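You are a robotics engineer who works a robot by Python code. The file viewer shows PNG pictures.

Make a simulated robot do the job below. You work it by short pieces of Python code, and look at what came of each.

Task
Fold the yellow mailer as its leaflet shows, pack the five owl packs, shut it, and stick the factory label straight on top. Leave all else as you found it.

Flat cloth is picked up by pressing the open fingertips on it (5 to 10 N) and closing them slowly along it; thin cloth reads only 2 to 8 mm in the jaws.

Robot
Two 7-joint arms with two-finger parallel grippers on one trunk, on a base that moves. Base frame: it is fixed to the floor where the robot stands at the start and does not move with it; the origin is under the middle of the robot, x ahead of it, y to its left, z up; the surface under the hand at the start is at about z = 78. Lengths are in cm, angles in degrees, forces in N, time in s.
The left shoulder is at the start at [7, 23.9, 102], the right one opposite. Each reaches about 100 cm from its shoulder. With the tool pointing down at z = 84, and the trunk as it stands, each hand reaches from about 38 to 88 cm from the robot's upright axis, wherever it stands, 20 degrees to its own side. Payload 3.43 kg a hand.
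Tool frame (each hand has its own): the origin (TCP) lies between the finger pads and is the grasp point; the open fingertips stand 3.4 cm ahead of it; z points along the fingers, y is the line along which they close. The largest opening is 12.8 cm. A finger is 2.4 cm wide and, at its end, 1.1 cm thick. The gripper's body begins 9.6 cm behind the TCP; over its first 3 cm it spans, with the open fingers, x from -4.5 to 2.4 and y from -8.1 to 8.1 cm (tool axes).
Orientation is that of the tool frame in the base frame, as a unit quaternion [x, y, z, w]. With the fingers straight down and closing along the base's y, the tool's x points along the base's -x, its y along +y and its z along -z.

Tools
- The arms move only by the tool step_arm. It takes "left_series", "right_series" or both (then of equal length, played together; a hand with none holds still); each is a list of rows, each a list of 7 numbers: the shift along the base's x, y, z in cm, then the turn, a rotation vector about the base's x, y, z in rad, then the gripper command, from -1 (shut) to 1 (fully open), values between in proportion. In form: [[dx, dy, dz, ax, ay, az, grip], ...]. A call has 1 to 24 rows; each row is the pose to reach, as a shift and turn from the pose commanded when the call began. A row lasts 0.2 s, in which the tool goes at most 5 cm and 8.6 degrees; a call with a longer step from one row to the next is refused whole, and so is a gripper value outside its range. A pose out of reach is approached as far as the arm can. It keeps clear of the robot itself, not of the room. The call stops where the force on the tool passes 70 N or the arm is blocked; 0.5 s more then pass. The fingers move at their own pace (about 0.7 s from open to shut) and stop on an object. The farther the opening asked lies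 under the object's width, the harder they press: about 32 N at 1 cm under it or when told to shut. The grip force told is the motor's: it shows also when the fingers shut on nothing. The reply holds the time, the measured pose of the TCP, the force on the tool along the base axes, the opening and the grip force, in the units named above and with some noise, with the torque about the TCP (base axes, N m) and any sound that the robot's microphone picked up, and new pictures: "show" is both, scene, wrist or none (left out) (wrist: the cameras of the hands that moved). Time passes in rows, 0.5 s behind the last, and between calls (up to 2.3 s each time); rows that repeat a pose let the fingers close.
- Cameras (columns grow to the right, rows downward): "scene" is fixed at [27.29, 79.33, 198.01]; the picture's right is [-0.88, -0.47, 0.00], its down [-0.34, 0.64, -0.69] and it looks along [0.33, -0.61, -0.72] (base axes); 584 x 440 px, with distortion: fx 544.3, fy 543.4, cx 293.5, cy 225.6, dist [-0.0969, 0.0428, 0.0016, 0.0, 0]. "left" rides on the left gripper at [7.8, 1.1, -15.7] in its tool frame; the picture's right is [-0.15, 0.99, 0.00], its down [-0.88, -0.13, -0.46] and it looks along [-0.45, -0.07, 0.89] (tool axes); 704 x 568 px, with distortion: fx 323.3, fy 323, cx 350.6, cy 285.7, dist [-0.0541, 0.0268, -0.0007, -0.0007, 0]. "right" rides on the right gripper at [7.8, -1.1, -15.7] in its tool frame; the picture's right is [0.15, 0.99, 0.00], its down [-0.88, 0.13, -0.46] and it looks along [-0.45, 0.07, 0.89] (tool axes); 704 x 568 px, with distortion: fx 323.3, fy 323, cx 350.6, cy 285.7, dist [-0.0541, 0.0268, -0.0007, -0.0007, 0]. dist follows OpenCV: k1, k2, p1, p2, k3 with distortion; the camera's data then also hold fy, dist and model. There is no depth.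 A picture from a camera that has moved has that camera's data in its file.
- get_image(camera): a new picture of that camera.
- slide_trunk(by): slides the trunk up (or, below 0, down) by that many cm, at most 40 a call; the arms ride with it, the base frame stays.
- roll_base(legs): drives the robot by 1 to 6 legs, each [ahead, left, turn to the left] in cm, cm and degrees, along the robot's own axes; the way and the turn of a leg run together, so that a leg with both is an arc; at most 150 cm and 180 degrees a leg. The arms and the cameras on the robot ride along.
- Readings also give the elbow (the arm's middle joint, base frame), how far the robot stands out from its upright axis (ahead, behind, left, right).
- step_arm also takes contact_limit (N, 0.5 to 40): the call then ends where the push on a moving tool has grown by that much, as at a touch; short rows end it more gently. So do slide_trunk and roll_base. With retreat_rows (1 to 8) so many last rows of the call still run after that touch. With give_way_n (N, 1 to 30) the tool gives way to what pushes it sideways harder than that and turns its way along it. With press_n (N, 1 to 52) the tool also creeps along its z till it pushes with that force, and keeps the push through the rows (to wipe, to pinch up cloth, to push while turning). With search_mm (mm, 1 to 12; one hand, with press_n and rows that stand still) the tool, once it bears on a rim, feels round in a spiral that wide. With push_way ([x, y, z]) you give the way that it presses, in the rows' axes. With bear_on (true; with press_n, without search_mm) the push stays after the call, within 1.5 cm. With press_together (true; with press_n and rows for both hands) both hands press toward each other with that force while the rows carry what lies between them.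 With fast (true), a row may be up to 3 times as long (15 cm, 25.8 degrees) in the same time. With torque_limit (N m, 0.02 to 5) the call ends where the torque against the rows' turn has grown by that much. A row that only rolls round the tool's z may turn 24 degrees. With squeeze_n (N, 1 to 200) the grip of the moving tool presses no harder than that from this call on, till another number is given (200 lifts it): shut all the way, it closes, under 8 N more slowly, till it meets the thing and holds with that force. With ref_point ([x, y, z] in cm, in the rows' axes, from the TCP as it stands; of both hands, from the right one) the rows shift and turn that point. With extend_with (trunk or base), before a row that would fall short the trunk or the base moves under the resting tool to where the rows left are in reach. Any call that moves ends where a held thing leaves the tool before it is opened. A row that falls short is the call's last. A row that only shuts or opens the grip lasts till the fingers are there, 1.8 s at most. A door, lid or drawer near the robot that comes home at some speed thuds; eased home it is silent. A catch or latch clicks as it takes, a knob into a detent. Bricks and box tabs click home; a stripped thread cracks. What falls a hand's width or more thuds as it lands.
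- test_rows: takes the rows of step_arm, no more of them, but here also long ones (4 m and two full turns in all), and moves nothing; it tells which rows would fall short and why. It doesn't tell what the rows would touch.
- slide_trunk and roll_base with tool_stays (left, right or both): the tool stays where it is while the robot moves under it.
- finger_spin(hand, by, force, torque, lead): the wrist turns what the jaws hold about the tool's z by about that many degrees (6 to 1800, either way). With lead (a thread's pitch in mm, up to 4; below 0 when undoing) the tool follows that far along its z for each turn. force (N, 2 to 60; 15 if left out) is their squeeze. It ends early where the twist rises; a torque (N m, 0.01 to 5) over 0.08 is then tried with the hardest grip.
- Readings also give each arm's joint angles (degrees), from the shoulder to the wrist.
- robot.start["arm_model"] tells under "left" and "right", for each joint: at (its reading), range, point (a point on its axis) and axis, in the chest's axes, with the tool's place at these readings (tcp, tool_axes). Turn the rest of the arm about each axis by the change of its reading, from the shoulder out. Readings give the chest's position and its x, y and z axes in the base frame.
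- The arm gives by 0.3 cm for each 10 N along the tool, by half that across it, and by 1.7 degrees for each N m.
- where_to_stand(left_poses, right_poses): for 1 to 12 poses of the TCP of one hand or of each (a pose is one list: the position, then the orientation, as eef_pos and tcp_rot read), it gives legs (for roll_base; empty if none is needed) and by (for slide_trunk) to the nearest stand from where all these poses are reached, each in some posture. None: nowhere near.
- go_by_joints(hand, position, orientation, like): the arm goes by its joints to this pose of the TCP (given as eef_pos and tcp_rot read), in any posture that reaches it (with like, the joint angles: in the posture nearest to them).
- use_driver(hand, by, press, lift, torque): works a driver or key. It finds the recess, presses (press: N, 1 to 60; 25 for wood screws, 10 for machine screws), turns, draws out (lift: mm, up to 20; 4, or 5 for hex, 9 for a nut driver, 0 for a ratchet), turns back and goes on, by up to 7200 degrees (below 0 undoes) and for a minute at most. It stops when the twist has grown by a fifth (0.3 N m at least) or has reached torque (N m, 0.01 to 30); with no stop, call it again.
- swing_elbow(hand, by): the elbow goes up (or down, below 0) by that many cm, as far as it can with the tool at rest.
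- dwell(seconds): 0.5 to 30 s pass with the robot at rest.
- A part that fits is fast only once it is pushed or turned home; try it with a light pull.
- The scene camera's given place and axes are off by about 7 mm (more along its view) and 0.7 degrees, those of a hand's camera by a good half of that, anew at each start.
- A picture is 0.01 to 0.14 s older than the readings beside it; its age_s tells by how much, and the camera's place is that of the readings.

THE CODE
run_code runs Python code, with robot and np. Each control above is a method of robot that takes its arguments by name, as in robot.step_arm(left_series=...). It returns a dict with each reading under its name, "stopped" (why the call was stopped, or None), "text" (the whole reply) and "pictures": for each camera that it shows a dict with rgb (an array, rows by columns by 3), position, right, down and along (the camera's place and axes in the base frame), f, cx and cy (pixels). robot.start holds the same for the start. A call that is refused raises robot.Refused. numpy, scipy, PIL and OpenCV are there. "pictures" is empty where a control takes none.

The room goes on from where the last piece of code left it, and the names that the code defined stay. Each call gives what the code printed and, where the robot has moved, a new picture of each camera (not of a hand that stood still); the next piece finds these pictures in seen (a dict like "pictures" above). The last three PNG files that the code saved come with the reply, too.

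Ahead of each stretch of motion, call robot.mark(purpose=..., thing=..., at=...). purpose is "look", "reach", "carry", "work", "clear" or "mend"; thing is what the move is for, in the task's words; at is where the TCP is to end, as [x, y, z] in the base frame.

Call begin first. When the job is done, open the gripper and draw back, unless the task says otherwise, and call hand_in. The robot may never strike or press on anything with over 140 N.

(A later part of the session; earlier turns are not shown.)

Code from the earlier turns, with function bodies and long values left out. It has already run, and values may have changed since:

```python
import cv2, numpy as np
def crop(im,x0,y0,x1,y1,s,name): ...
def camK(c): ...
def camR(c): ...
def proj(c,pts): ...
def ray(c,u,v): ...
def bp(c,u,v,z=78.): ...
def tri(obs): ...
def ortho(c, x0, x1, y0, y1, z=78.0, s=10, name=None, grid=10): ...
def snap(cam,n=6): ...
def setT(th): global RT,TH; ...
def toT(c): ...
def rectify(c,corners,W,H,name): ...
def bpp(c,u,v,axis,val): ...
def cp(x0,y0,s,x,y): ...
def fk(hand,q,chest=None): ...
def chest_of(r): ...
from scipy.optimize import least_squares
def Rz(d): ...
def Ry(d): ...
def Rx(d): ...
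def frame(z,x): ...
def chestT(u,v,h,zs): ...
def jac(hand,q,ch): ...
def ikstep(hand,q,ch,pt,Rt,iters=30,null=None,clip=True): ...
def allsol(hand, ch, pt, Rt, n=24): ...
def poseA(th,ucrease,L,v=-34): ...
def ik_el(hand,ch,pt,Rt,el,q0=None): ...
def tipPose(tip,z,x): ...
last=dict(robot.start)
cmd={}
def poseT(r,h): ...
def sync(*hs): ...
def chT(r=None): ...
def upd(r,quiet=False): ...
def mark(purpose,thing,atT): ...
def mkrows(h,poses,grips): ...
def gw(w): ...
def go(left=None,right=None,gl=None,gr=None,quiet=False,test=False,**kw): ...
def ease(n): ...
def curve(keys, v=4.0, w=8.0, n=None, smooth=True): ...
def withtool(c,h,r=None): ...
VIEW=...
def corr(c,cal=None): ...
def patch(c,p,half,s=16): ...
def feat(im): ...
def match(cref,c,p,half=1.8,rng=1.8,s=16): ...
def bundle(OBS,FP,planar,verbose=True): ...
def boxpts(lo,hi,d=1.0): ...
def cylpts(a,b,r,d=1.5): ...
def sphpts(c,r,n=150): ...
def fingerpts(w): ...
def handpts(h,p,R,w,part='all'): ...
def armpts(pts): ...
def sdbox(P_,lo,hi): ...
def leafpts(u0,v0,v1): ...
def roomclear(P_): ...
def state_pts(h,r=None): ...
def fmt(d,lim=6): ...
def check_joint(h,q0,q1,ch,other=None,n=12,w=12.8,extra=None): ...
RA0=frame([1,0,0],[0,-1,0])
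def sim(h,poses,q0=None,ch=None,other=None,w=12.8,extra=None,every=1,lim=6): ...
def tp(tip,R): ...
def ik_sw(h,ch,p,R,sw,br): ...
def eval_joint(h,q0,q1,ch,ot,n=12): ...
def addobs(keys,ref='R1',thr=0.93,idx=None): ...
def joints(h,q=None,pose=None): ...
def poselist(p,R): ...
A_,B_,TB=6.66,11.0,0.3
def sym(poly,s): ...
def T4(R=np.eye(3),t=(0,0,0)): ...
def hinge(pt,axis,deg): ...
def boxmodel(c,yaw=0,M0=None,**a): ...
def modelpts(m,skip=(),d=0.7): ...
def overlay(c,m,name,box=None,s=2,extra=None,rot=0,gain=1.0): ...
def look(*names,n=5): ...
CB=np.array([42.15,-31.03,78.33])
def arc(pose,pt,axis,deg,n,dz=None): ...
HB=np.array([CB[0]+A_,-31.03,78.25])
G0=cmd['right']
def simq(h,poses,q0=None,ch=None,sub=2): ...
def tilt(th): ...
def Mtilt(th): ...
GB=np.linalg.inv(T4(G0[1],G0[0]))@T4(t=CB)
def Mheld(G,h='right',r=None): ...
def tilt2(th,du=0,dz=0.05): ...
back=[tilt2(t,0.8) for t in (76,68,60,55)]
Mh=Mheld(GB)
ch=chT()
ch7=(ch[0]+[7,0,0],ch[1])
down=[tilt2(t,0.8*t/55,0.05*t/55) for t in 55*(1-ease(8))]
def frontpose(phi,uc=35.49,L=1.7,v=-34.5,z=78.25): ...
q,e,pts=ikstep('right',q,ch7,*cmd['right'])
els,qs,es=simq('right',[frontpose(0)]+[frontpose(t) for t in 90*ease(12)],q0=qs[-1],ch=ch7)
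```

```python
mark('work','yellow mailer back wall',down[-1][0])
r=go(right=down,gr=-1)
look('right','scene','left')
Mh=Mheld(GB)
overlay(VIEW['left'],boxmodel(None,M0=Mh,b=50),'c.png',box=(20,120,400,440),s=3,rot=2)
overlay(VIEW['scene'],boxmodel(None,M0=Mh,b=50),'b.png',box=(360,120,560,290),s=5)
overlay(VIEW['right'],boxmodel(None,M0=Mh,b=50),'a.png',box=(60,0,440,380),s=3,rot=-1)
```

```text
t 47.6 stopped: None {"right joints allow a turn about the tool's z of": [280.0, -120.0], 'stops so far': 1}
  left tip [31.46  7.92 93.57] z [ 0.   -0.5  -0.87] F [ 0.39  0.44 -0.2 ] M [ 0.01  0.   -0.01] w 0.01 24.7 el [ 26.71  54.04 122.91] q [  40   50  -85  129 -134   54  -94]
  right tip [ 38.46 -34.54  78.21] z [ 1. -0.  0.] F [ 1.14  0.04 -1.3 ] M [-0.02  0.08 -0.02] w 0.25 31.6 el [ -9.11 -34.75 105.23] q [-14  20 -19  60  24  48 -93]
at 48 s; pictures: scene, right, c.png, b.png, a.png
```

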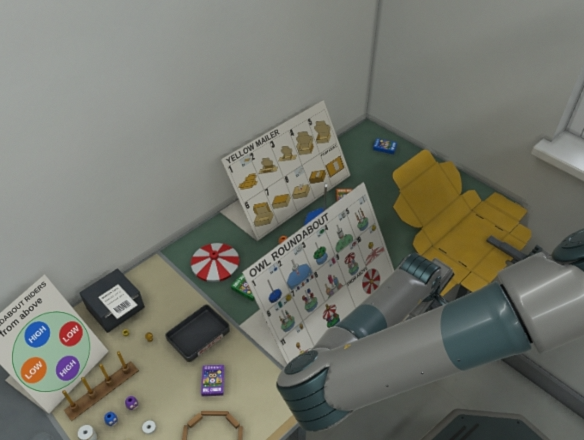

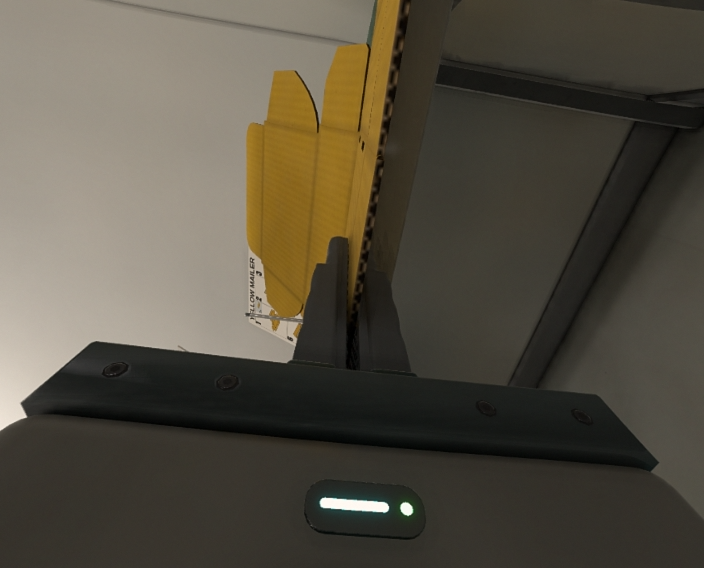

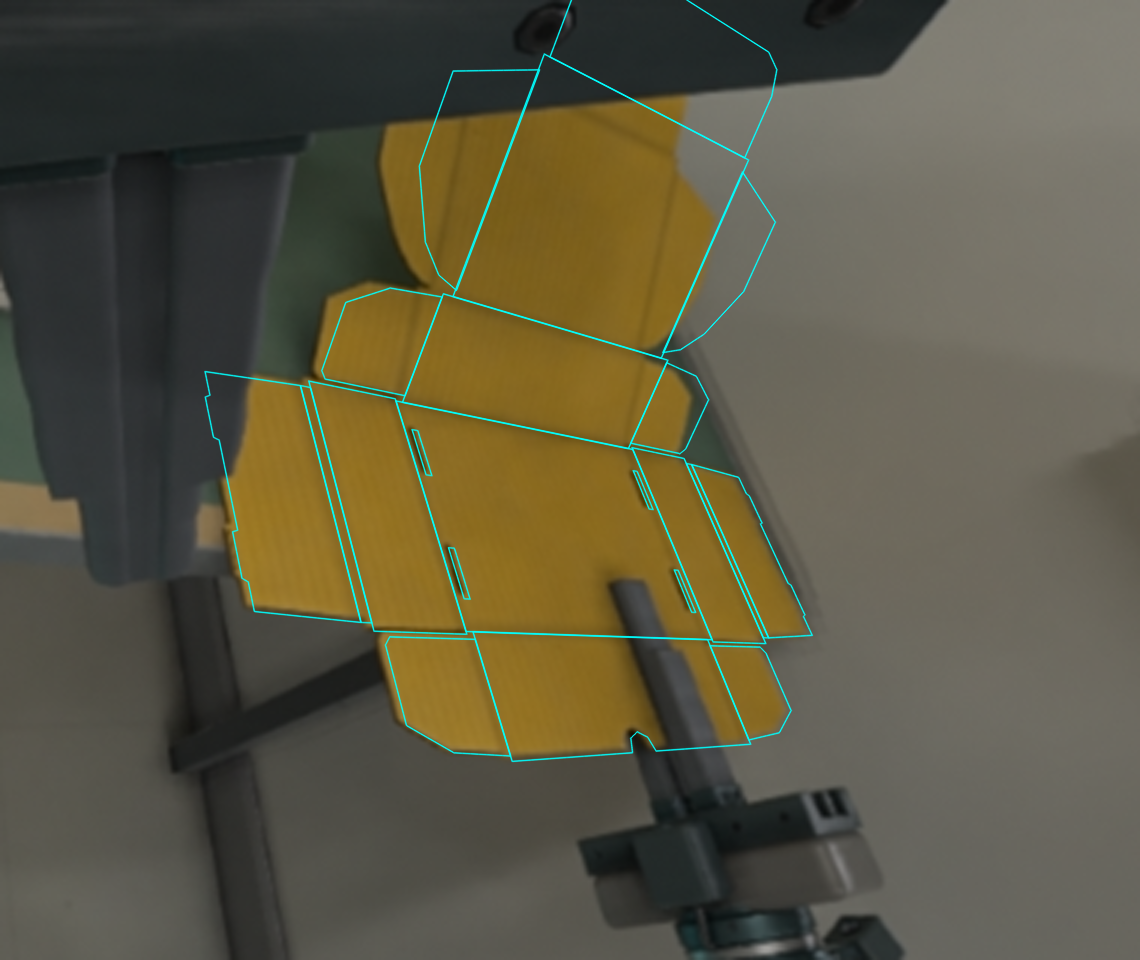

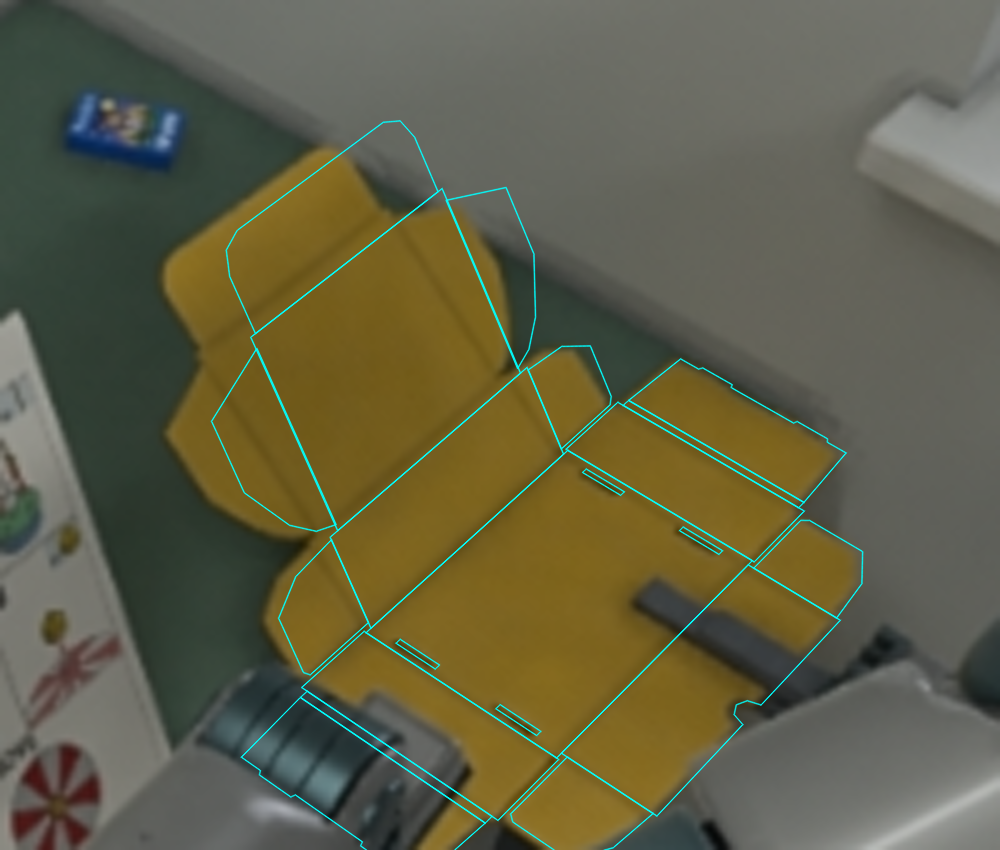

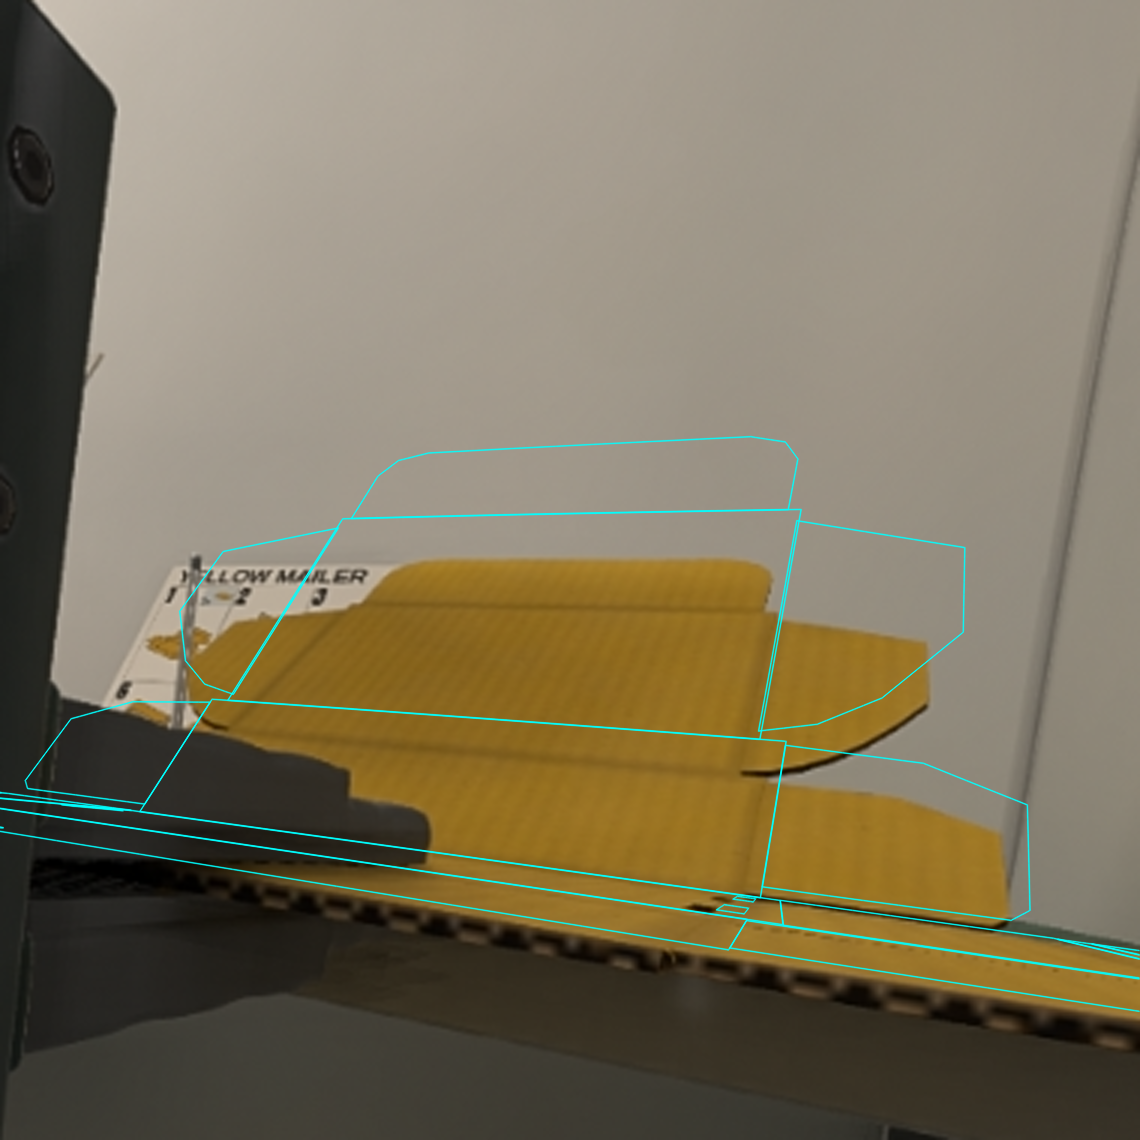

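```python
def fit(obs,free,fixed,M0=None):
    names=list(free)
    def mk(x):
        d=dict(fixed); d.update(zip(names,x))
        base=M0 if M0 is not None else T4(Rz(d.get('yaw',0)),[d['u'],d['v'],d.get('z',78.33)])
        base=base@T4(Rz(d.get('dyaw',0)),[d.get('dx',0),d.get('dy',0),0])
        return boxmodel(None,M0=base,**d),d
    def f(x):
        m,_=mk(x); return np.concatenate([proj(corr(VIEW[v]),m[pn][i])[0]-np.array(uv) for v,pn,i,uv in obs]+[0.01*(x-np.array(list(free.values())))])
    r=least_squares(f,list(free.values())); m,d=mk(r.x)
    print({k:round(float(v),2) for k,v in zip(names,r.x)},'res',np.round(r.fun[:2*len(obs)],1)); return m,d
s=lambda x,y: cp(360,120,5,x,y)
m,d=fit([('scene','dL',4,s(166,435)),('scene','lid',2,s(199,355)),('scene','lid',3,s(388,210)),('scene','dR',4,s(455,205)),('scene','back',2,s(322,538)),('scene','back',3,s(508,370))],{'b':40,'l':0,'dy':0},{},M0=Mh)
b0=d['b']
def lidpose(b,r,off,Y=5.,lean=32,fw=0):
    # fingertip centre behind the back wall's plane, r up from the crease
    e=np.array([np.cos(np.radians(b)),0,np.sin(np.radians(b))]); n=np.array([e[2],0,-e[0]])
    tip=np.array([HB[0],CB[1]+Y,78.3])+r*e+off*n
    return tp(tip,Ry(fw)@frame([0,-np.sin(np.radians(lean)),-np.cos(np.radians(lean))],[-1,0,0]))
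print(lidpose(b0,25,0)[0]+3.4*lidpose(b0,25,0)[1][:,2])
```

```text
{'b': 39.19, 'l': -6.06, 'dy': -0.09} res [-0.1 -0.2 -0.6 -0.1 -0.3 -0.3  0.6 -0.3 -1.1  0.1  1.1 -0.1]
[ 68.19 -26.03  94.1 ]
at 48 s; pictures: none, as the robot has not moved
```

```python
def Rlean(lean,fw=0,x=(-1,0,0)): return Ry(fw)@frame([0,-np.sin(np.radians(lean)),-np.cos(np.radians(lean))],x)
RP=Rlean(28)
UB=41.8
def lidtip(X,z,Y=2.0): return tp([UB+X,CB[1]+Y,78.3+z],RP)
ch=chT(); ch2=(ch[0]+[4.5,-0.5,0],Rz(-8)@ch[1])
qR,e,pts=ikstep('right',last['right_joint angles'],ch2,*cmd['right']); print(np.round(qR),pts[3])
Gin=(G0[0]+[UB-HB[0],0,0.03],G0[1])
els,qs,es=simq('right',curve([cmd['right'],Gin]),q0=qR,ch=ch2); print(els[-1],np.round(qs[-1]))
pR,RR_,ptsR,_=fk('right',qs[-1],ch2); Rpts=np.concatenate([handpts('right',pR,RR_,0.25),armpts(ptsR)])
pL,RL,_,_=fk('left',last['left_joint angles'],ch2)
appr=curve([(pL,RL),tp([46,-13,99],RP),lidtip(19,18.5,4),lidtip(23,14.5),lidtip(22.5,9.5)])
mb=boxmodel([UB-A_,CB[1],78.33],b=39,l=-6)
q=sim('left',appr,ch=ch2,other=Rpts,w=0,extra=modelpts(mb),lim=8)
push=curve([lidtip(22.5,9.5)]+[lidtip(*x) for x in ((20.5,12.3),(18.2,15.3),(15.5,17.8),(11.5,19),(6,18.5),(0,16),(-3.6,12),(-4.4,8),(-3.9,5.3),(-3.25,3.6))],v=2.6)
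print(len(push)); q=sim('left',push,q0=q,ch=ch2,other=Rpts,w=0,lim=8,every=2)
```

```text
[-13.  20. -25.  61.  20.  47. -92.] [ -9.04 -34.07 105.06]
[-13.97 -34.33 106.56] [-20.  22. -24.  64.  21.  52. -92.]
0 tip [36.92  0.6  94.58] el [ 39.  47. 122.] q [  42   48  -84  129 -133   57  -92]  {}
1 tip [38.66 -2.54 96.14] el [ 41.  44. 122.] q [  44   43  -83  128 -132   61  -89]  {}
2 tip [40.59 -5.67 97.46] el [ 43.  41. 122.] q [  47   39  -82  125 -130   64  -87]  {}
3 tip [42.74 -8.79 98.45] el [ 44.  38. 122.] q [  49   34  -81  121 -128   66  -85]  {}
4 tip [ 45.09 -11.88  98.96] el [ 46.  35. 122.] q [  51   30  -80  116 -127   67  -85]  {}
5 tip [ 47.57 -14.89  98.97] el [ 47.  32. 122.] q [  53   26  -79  110 -125   67  -86]  {}
6 tip [ 50.18 -17.8   98.79] el [ 48.  29. 122.] q [  55   22  -79  103 -122   65  -90]  {}
7 tip [ 52.9  -20.58  98.48] el [ 48.  26. 123.] q [  56   18  -79   95 -120   64  -94]  {}
8 tip [ 55.75 -23.22  98.02] el [ 48.  22. 123.] q [  58   14  -78   86 -117   63  -99]  {'box': 7.2}
9 tip [ 58.75 -25.64  97.37] el [ 49.  19. 124.] q [  59   10  -78   76 -114   61 -105]  {'box': 5.0}
10 tip [ 61.9  -27.64  96.29] el [ 48.  16. 125.] q [  60    5  -77   64 -111   59 -113]  {'box': 3.3}
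11 tip [ 64.53 -28.91  93.76] el [ 47.  12. 125.] q [  60    0  -76   51 -107   57 -122]  {'box': 1.3}
12 tip [ 64.68 -29.03  89.91] el [ 46.  10. 123.] q [  58   -3  -75   42 -106   53 -129]  {'box': 1.2}
13 tip [ 64.3  -29.03  87.8 ] el [ 45.   9. 123.] q [  56   -4  -75   38 -105   52 -132]  {'box': 0.8}
17
0 tip [ 63.49 -29.03  88.96] el [ 45.  11. 123.] q [  57   -2  -76   45 -107   53 -127]  {}
2 tip [ 60.44 -29.03  93.09] el [ 47.  14. 123.] q [  58    3  -78   61 -112   56 -113]  {}
4 tip [ 56.61 -29.03  96.42] el [ 48.  16. 124.] q [  59    6  -80   73 -116   60 -102]  {}
6 tip [ 51.62 -29.03  97.24] el [ 48.  17. 123.] q [  57    7  -81   83 -121   62  -93]  {}
8 tip [ 46.54 -29.03  96.53] el [ 46.  17. 121.] q [  55    7  -83   90 -127   64  -85]  {}
10 tip [ 41.9  -29.03  94.36] el [ 45.  17. 119.] q [  52    7  -85   94 -133   64  -80]  {}
12 tip [ 38.37 -29.03  90.71] el [ 43.  17. 117.] q [  47    6  -88   94 -138   63  -77]  {}
14 tip [ 37.44 -29.03  85.71] el [ 41.  17. 115.] q [  44    5  -90   88 -141   58  -79]  {'table': 7.1}
16 tip [ 38.55 -29.03  81.9 ] el [ 40.  16. 114.] q [  43    4  -91   81 -140   52  -83]  {'table': 3.3, 'other': 7.3}
at 48 s; pictures: none, as the robot has not moved
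```

```python
mark('reach','yellow mailer lid',lidtip(22.5,9.5)[0])
r=upd(robot.roll_base(legs=[[4.5,0.3,-8]],tool_stays='right')); sync('left'); print(chT())
appr=curve([cmd['left'],tp([46,-13,99],RP),lidtip(19,18.7,4),lidtip(23.2,15)])
pin=curve([cmd['right'],Gin],n=7)
els,qs,es=simq('right',pin); print(els[-1]); els,qs,es=simq('left',appr); print(es.max()); 
if 'every row' in go(left=appr,right=pin,test=True):
    r=go(left=appr,right=pin,gl=-1,gr=-1)
    look('right','scene','left'); Mh=Mheld(GB)
    overlay(VIEW['scene'],boxmodel(None,M0=Mh,b=39,l=-6),'b.png',box=(360,120,560,290),s=5)
    overlay(VIEW['left'],boxmodel(None,M0=Mh,b=39,l=-6),'c.png',box=(100,0,704,400),s=2,rot=2)
```

```text
t 49.6 stopped: None {'stops so far': 1}
  left tip [36.08  2.1  93.66] z [-0.07 -0.49 -0.87] F [-0.09  0.29  0.2 ] M [0.02 0.02 0.01] w 0.01 24.4 el [ 38.31  48.58 122.91] q [  40   50  -85  129 -134   54  -94]
  right tip [ 38.14 -34.71  78.14] z [ 1.   -0.01 -0.  ] F [-0.47  0.17  0.  ] M [0.   0.03 0.04] w 0.25 31.7 el [ -9.59 -34.09 105.24] q [-13  20 -24  62  20  47 -92]
(array([ -0.74,   2.23, 145.39]), array([[ 0.97,  0.25,  0.  ],
       [-0.25,  0.97,  0.  ],
       [-0.  , -0.  ,  1.  ]]))
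[-14.09 -34.14 106.48]
0.01618599167007277
test: every row is in reach
t 53.5 stopped: None {"left joints allow a turn about the tool's z of": [50.0, -310.0], "right joints allow a turn about the tool's z of": [280.0, -120.0], 'stops so far': 1}
  left tip [ 65.06 -29.11  93.13] z [ 0.   -0.47 -0.88] F [0.24 0.91 0.4 ] M [ 0.01 -0.04  0.02] w 0.01 24.5 el [ 47.29  11.3  124.56] q [  60    0  -76   49 -107   56 -123]
  right tip [ 31.28 -34.74  78.15] z [ 1. -0.  0.] F [-0.1   1.33  0.3 ] M [0.07 0.01 0.  ] w 0.25 31.7 el [-14.53 -33.68 106.63] q [-20  21 -23  64  19  52 -91]
at 54 s; pictures: scene, right, left, b.png, c.png
```

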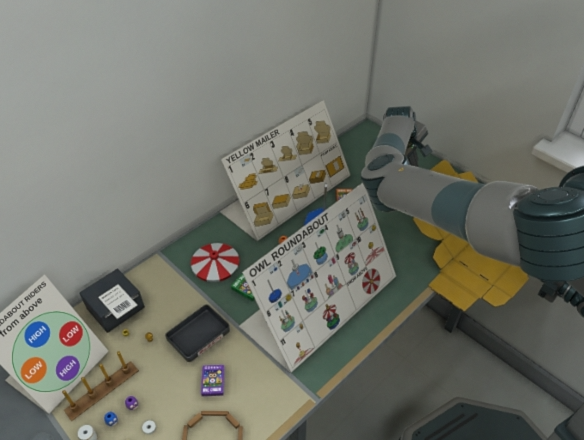

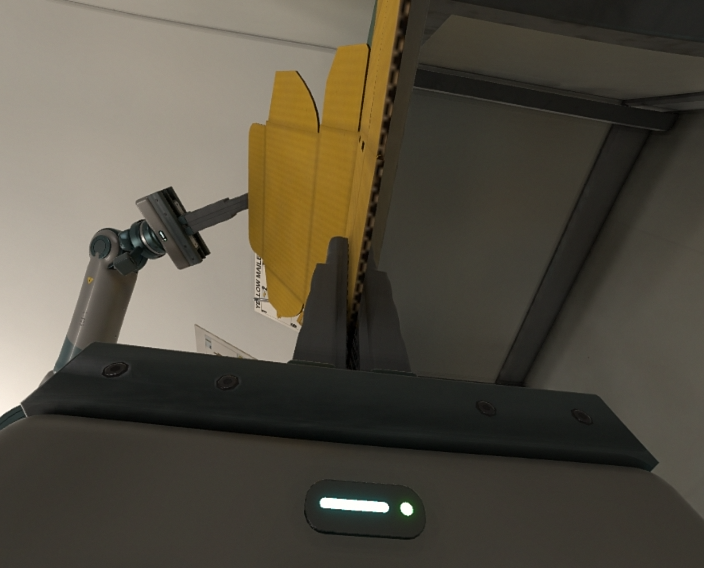

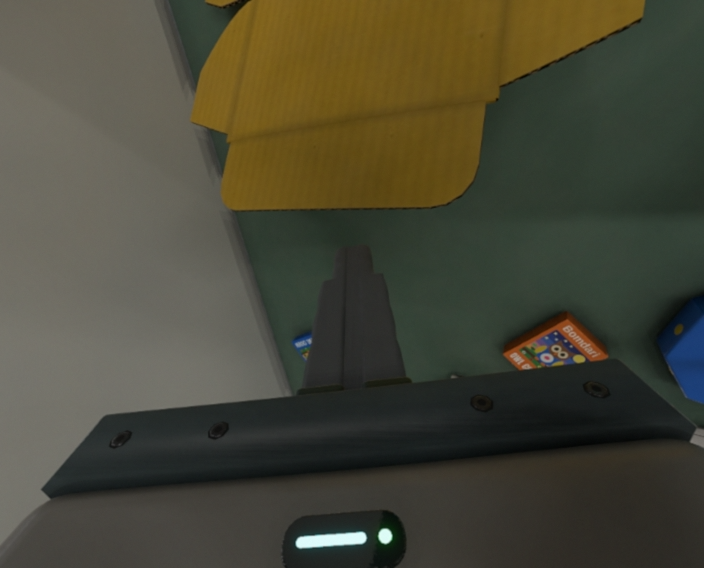

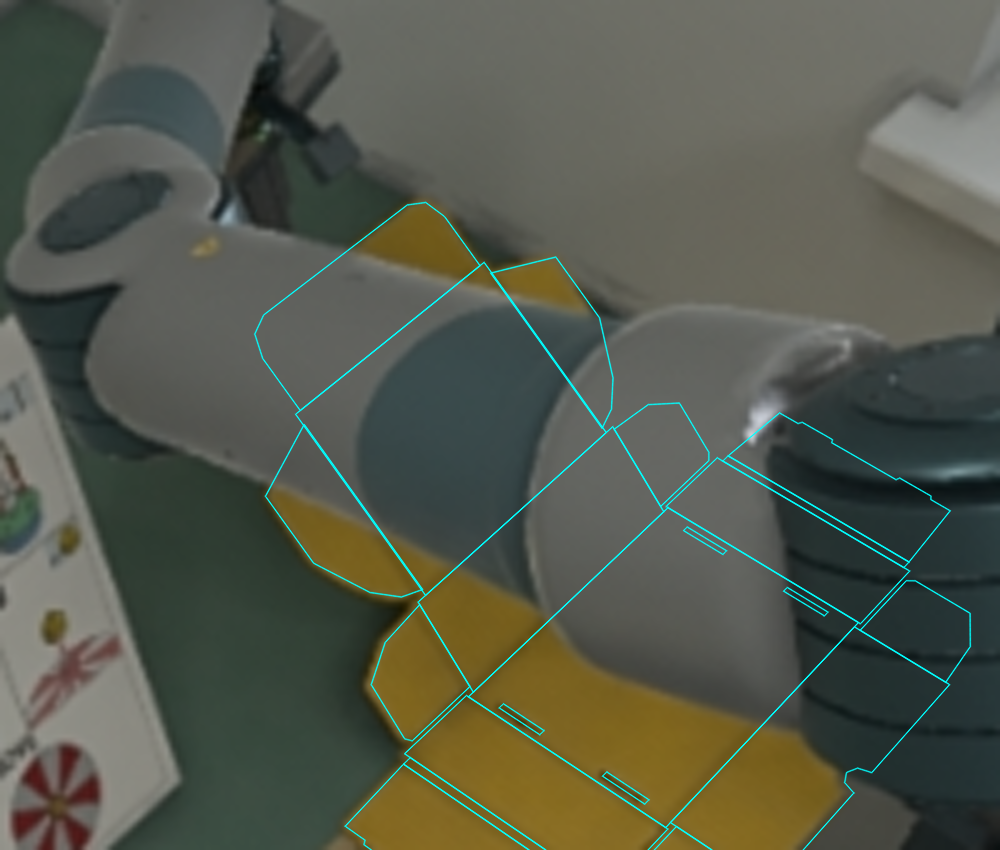

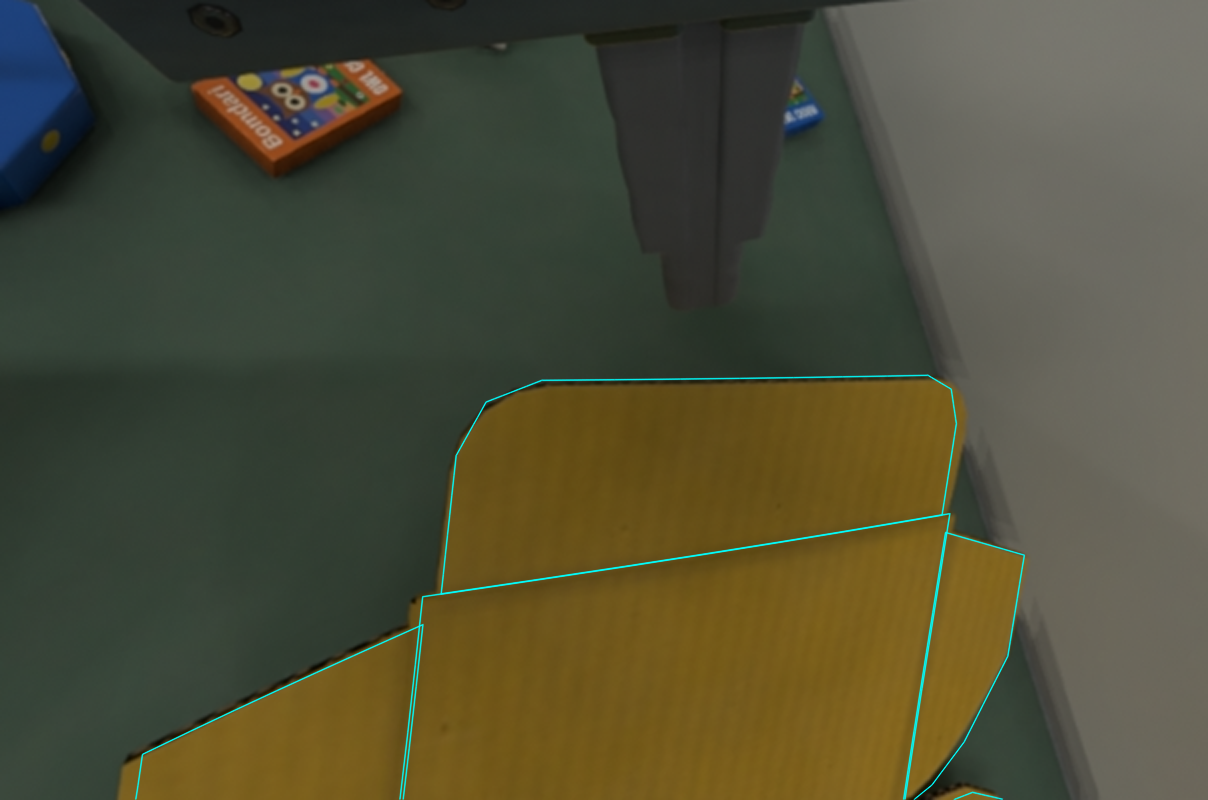

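```python
sync('right'); UB=(Mh@[A_,0,0,1])[0]; print(UB)
push1=curve([cmd['left']]+[lidtip(*x) for x in ((23.0,11),(21.9,10.2),(20.5,12.3),(18.2,15.3),(15.5,17.8),(11.5,19),(6,18.5),(0,16),(-3,12.8))],v=2.7)
print(len(push1))
mark('work','yellow mailer back wall',push1[-1][0])
r=go(left=push1,gl=-1)
look('right','scene','left'); Mh=Mheld(GB)
overlay(VIEW['right'],boxmodel(None,M0=Mh,b=98,l=25),'a.png',box=(0,0,440,420),s=2.5,rot=-1)
```

```text
41.55768652175934
15
t 57.1 stopped: None {"left joints allow a turn about the tool's z of": [170.0, -130.0], 'stops so far': 1}
  left tip [ 38.4  -29.1   91.11] z [ 0.   -0.47 -0.88] F [ 0.64 -1.69  2.2 ] M [-0.01 -0.03 -0.01] w 0.01 25.7 el [ 42.49  17.32 116.25] q [  47    6  -87   95 -139   64  -77]
  right tip [ 31.25 -34.73  78.14] z [ 1. -0.  0.] F [-1.53 -0.8  -0.7 ] M [ 0.05 -0.04  0.09] w 0.25 32.5 el [-14.31 -33.71 106.43] q [-20  21 -23  64  19  52 -91]
at 57 s; pictures: scene, left, a.png
```

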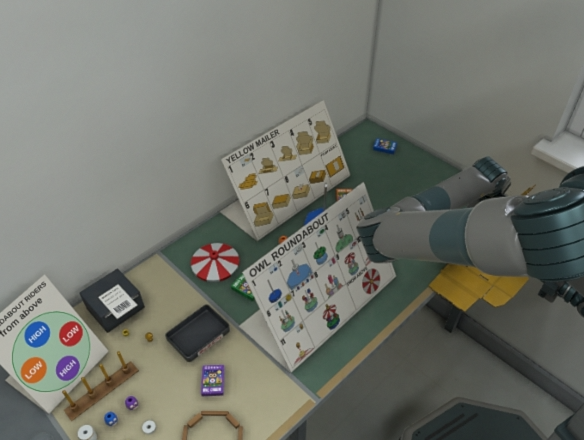

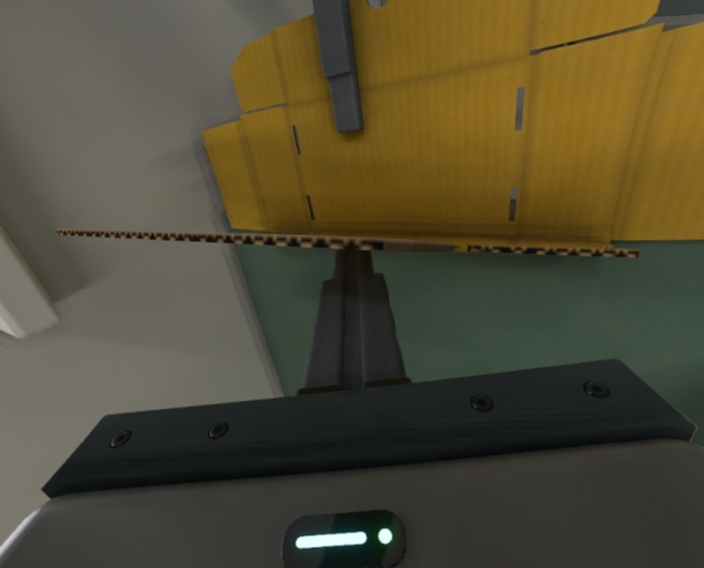

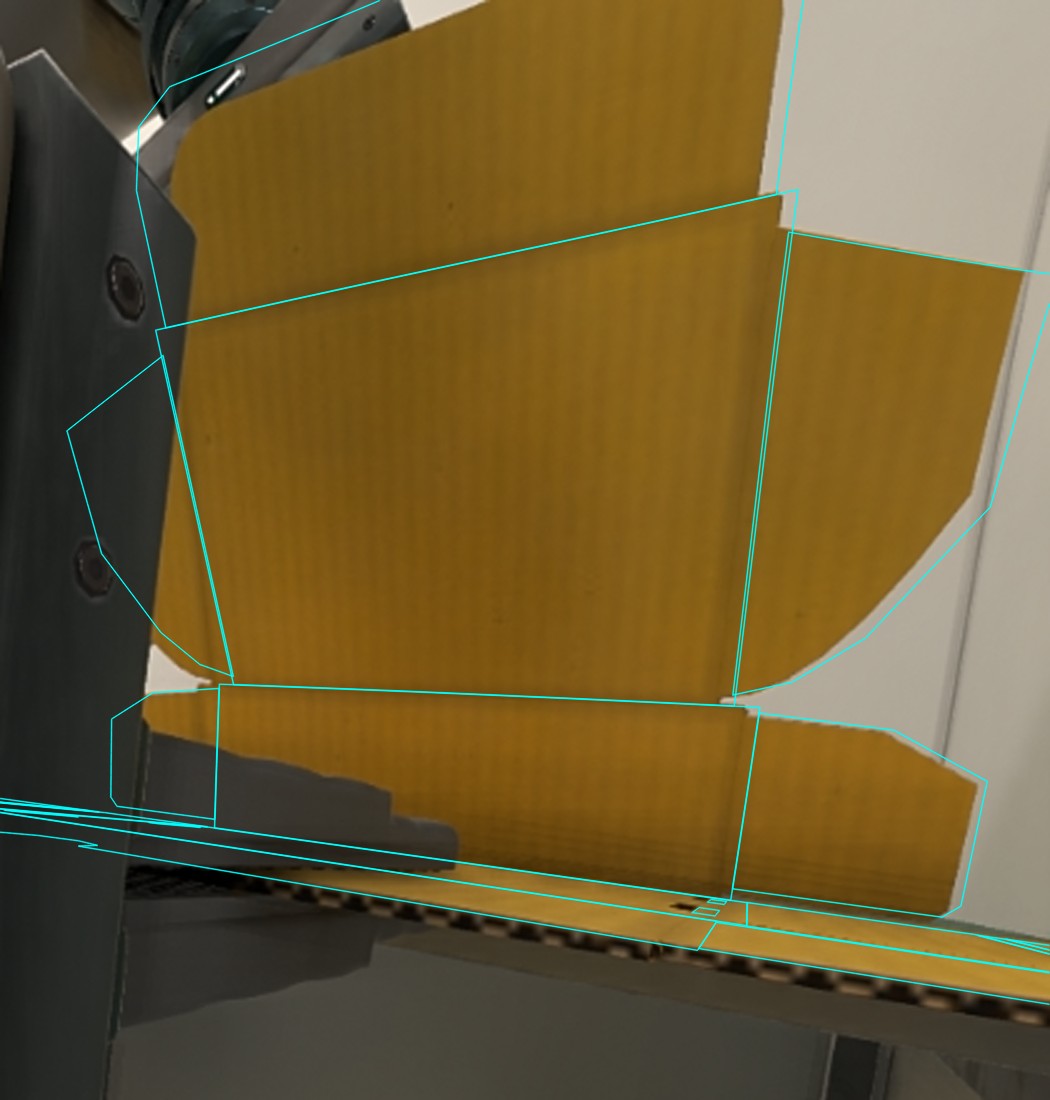

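```python
push2=curve([cmd['left']]+[lidtip(*x) for x in ((-4.3,8.5),(-3.9,5.4),(-3.25,3.6))],v=2.0)
mark('work','yellow mailer back wall',push2[-1][0])
r=go(left=push2,gl=-1)
look('right','left'); Mh=Mheld(GB)
overlay(VIEW['right'],boxmodel(None,M0=Mh,b=147,l=3),'a.png',box=(0,0,440,420),s=2.5,rot=-1)
overlay(VIEW['left'],boxmodel(None,M0=Mh,b=147,l=3),'c.png',box=(0,0,704,400),s=2,rot=2)
```

```text
t 58.9 stopped: None {"left joints allow a turn about the tool's z of": [160.0, -130.0], 'stops so far': 1}
  left tip [ 38.39 -29.05  82.15] z [-0.01 -0.47 -0.88] F [-0.82 -0.05 10.4 ] M [-0.11  0.13  0.02] w 0.01 25.3 el [ 39.68  16.61 113.63] q [  42    4  -90   83 -141   53  -82]
  right tip [ 31.25 -34.73  78.13] z [ 1. -0.  0.] F [-1.29  0.43 -1.1 ] M [0.03 0.02 0.12] w 0.25 32.1 el [-14.45 -34.07 106.63] q [-20  21 -23  64  19  52 -91]
at 59 s; pictures: scene, left, a.png, c.png
```

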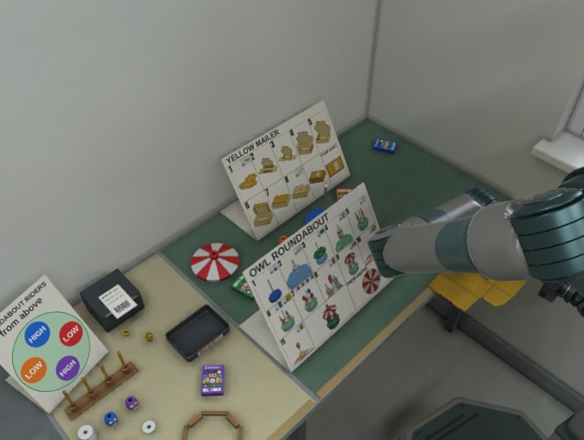

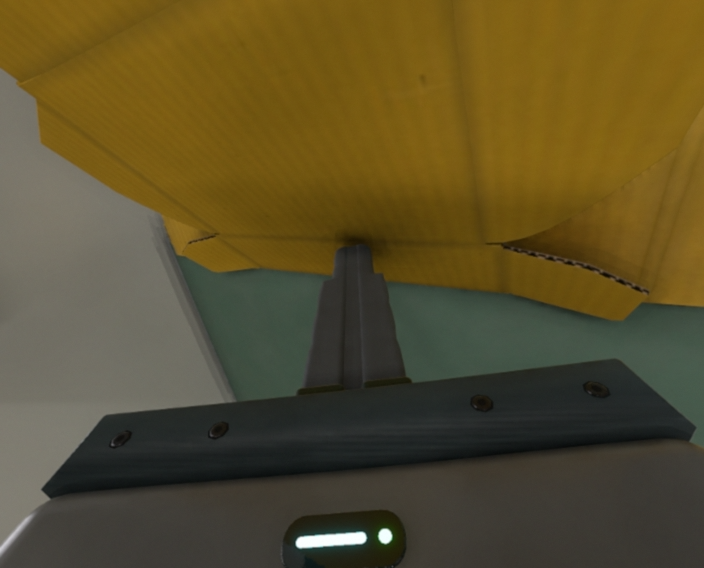

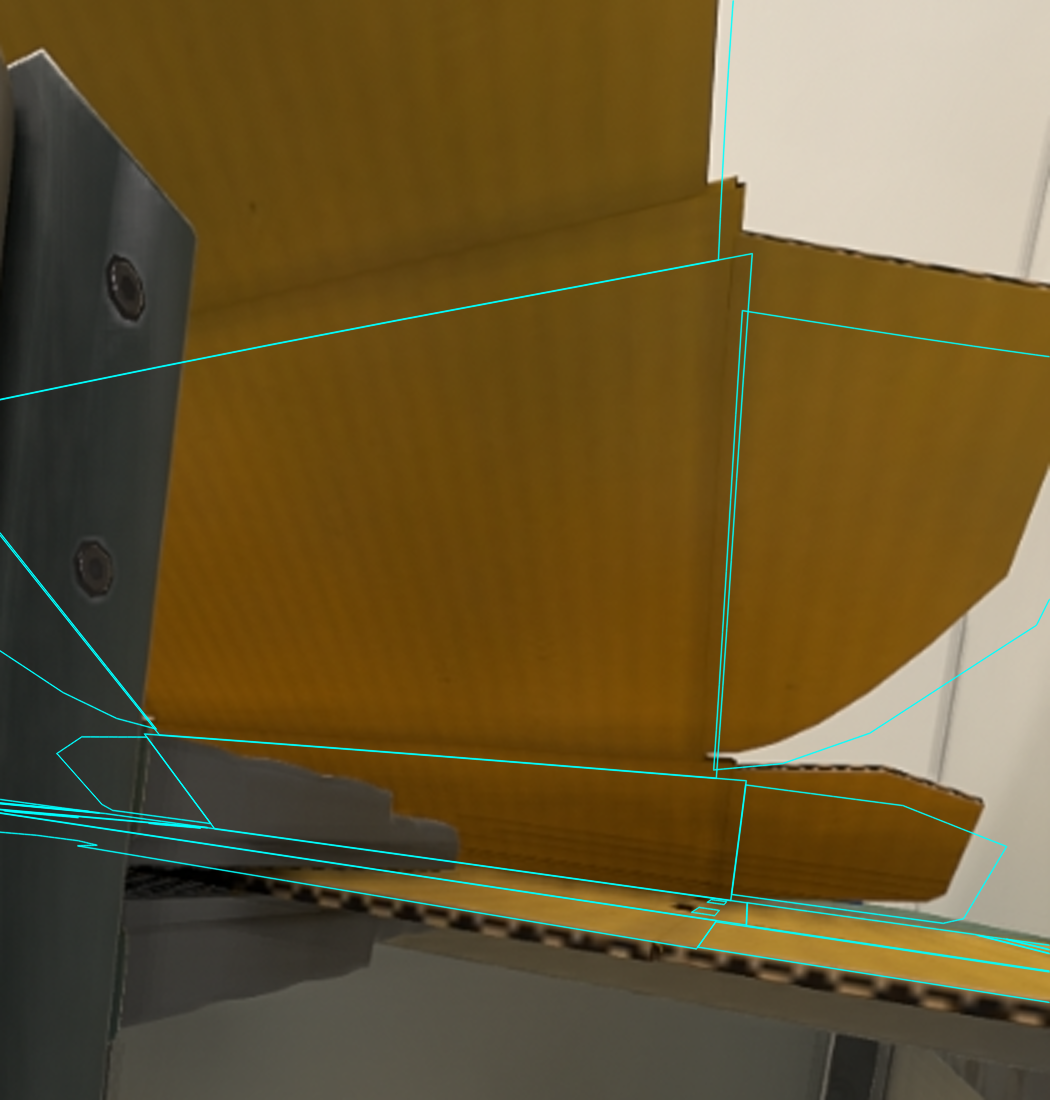

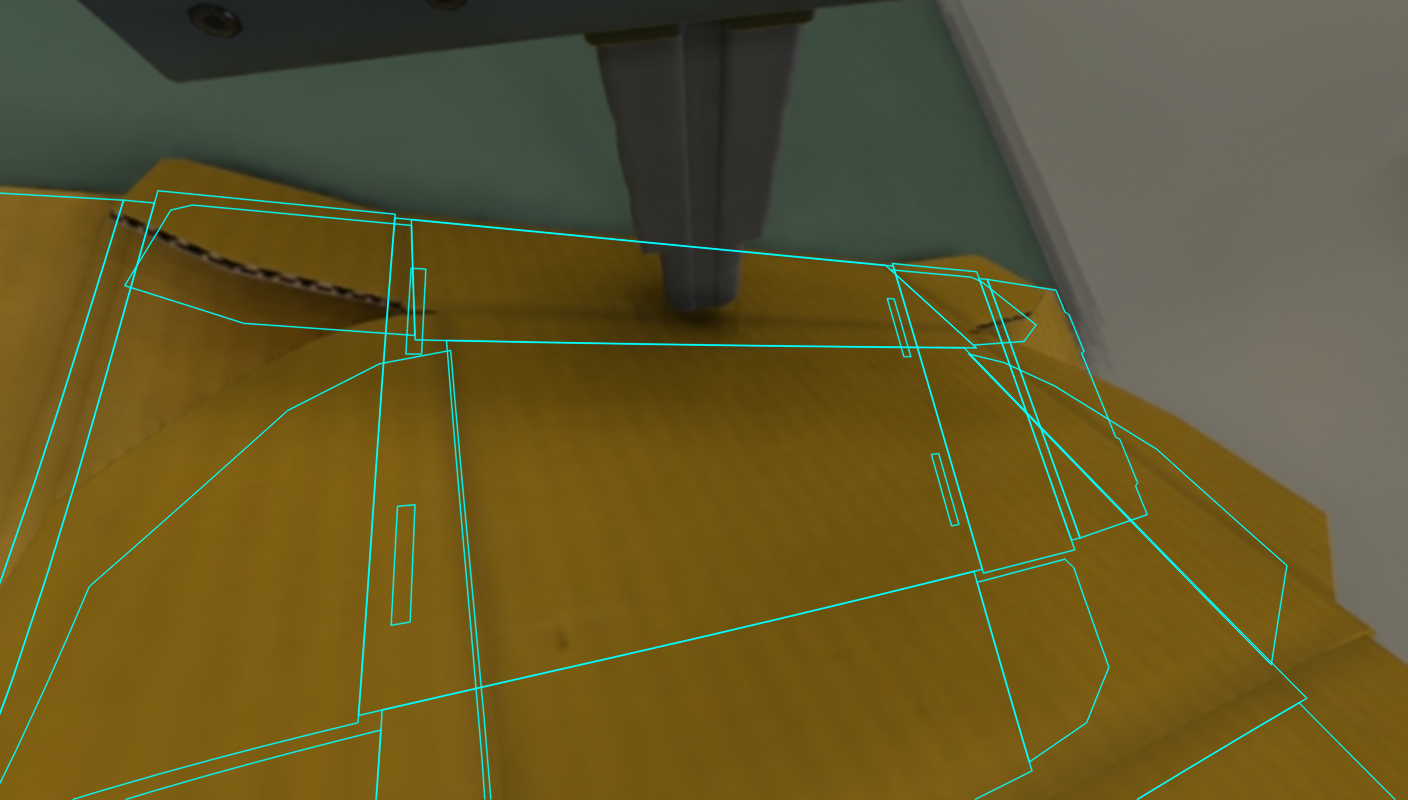

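```python
def ovl2img(x,y,box,s,rot):
    x0,y0,x1,y1=box; W_=(x1-x0)*s; H_=(y1-y0)*s
    if rot==2: x,y=W_-1-x,H_-1-y
    elif rot==-1: x,y=y,H_-1-x
    elif rot==1: x,y=W_-1-y,x
    return cp(x0,y0,s,x,y)
a=lambda x,y: ovl2img(x,y,(0,0,440,420),2.5,-1); c_=lambda x,y: ovl2img(x,y,(0,0,704,400),2,2)
m,d=fit([('right','lid',3,a(743,183)),('right','back',3,a(738,760)),('right','ebR',3,a(981,803)),('right','ebR',4,a(884,771)),('left','back',2,c_(408,312)),('left','back',3,c_(985,333)),('left','lid',3,c_(1370,637)),('left','dR',4,c_(1326,514)),('left','ebL',3,c_(113,214))],{'b':137,'l':3,'ebL':-15,'ebR':-15,'dy':0},{},M0=Mh)
overlay(VIEW['left'],m,'c.png',box=(150,180,704,360),s=3,rot=2)
```

```text
{'b': 139.79, 'l': 2.48, 'ebL': -11.22, 'ebR': -8.37, 'dy': 0.33} res [ 1.3 -2.1 -0.7  0.7 -0.1 -1.7 -1.  -1.2  1.9 -0.1  3.1  1.  -1.1  0.4 -0.6 -2.2  1.1  0.3]
at 59 s; pictures: c.png
```

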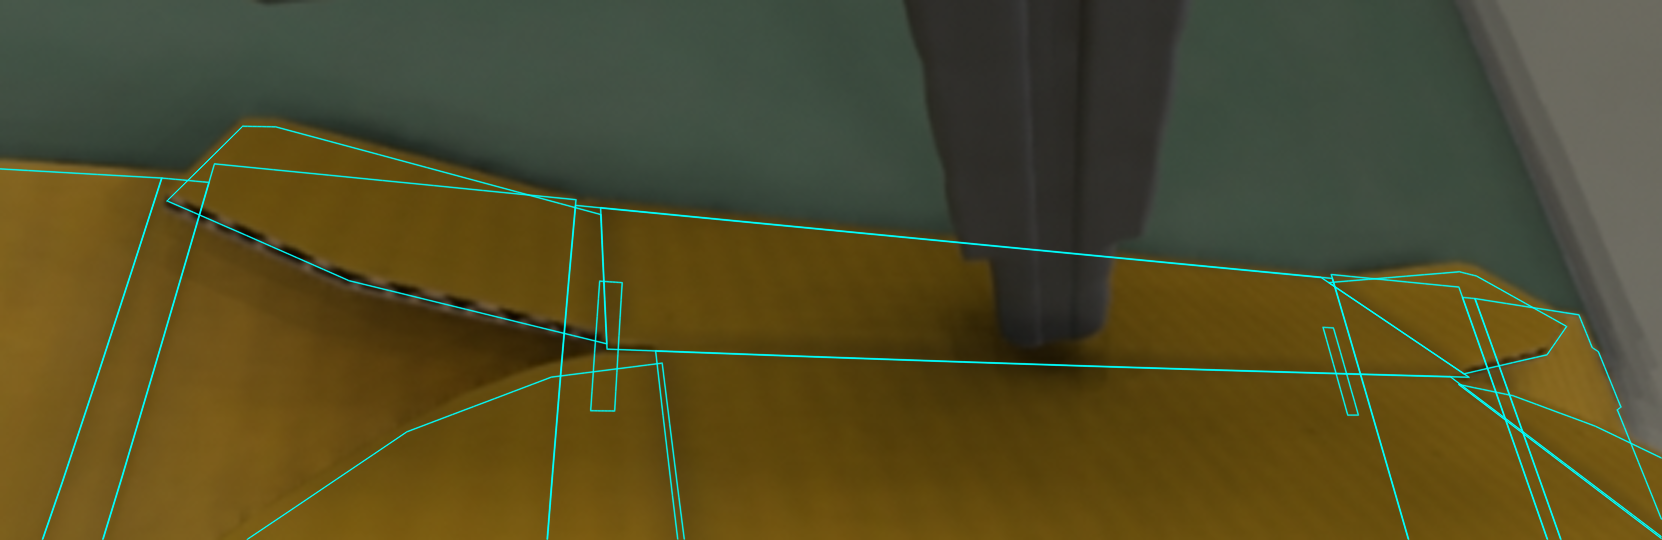

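```python
mark('work','yellow mailer back wall',lidtip(-3.6,2.6)[0])
r=go(left=[lidtip(-3.45,3.1),lidtip(-3.65,2.6)],gl=-1,contact_limit=15)
look('right','left'); Mh=Mheld(GB)
overlay(VIEW['left'],boxmodel(None,M0=Mh@T4(t=[0,.3,0]),b=149,l=3,ebL=-15,ebR=-15),'c.png',box=(0,0,704,400),s=2,rot=2)
```

```text
t 60.3 stopped: None {"left joints allow a turn about the tool's z of": [160.0, -130.0], 'stops so far': 1}
  left tip [ 37.87 -29.23  81.61] z [-0.01 -0.47 -0.88] F [-1.75  3.22 18.2 ] M [-0.11  0.19 -0.02] w 0.01 25.7 el [ 39.37  16.79 113.35] q [  42    4  -90   82 -141   52  -83]
  right tip [ 31.25 -34.73  78.12] z [ 1. -0.  0.] F [ 0.33 -1.37 -3.6 ] M [0.06 0.01 0.08] w 0.25 32.1 el [-14.51 -34.14 106.36] q [-20  21 -23  64  19  52 -91]
at 61 s; pictures: scene, left, c.png
```

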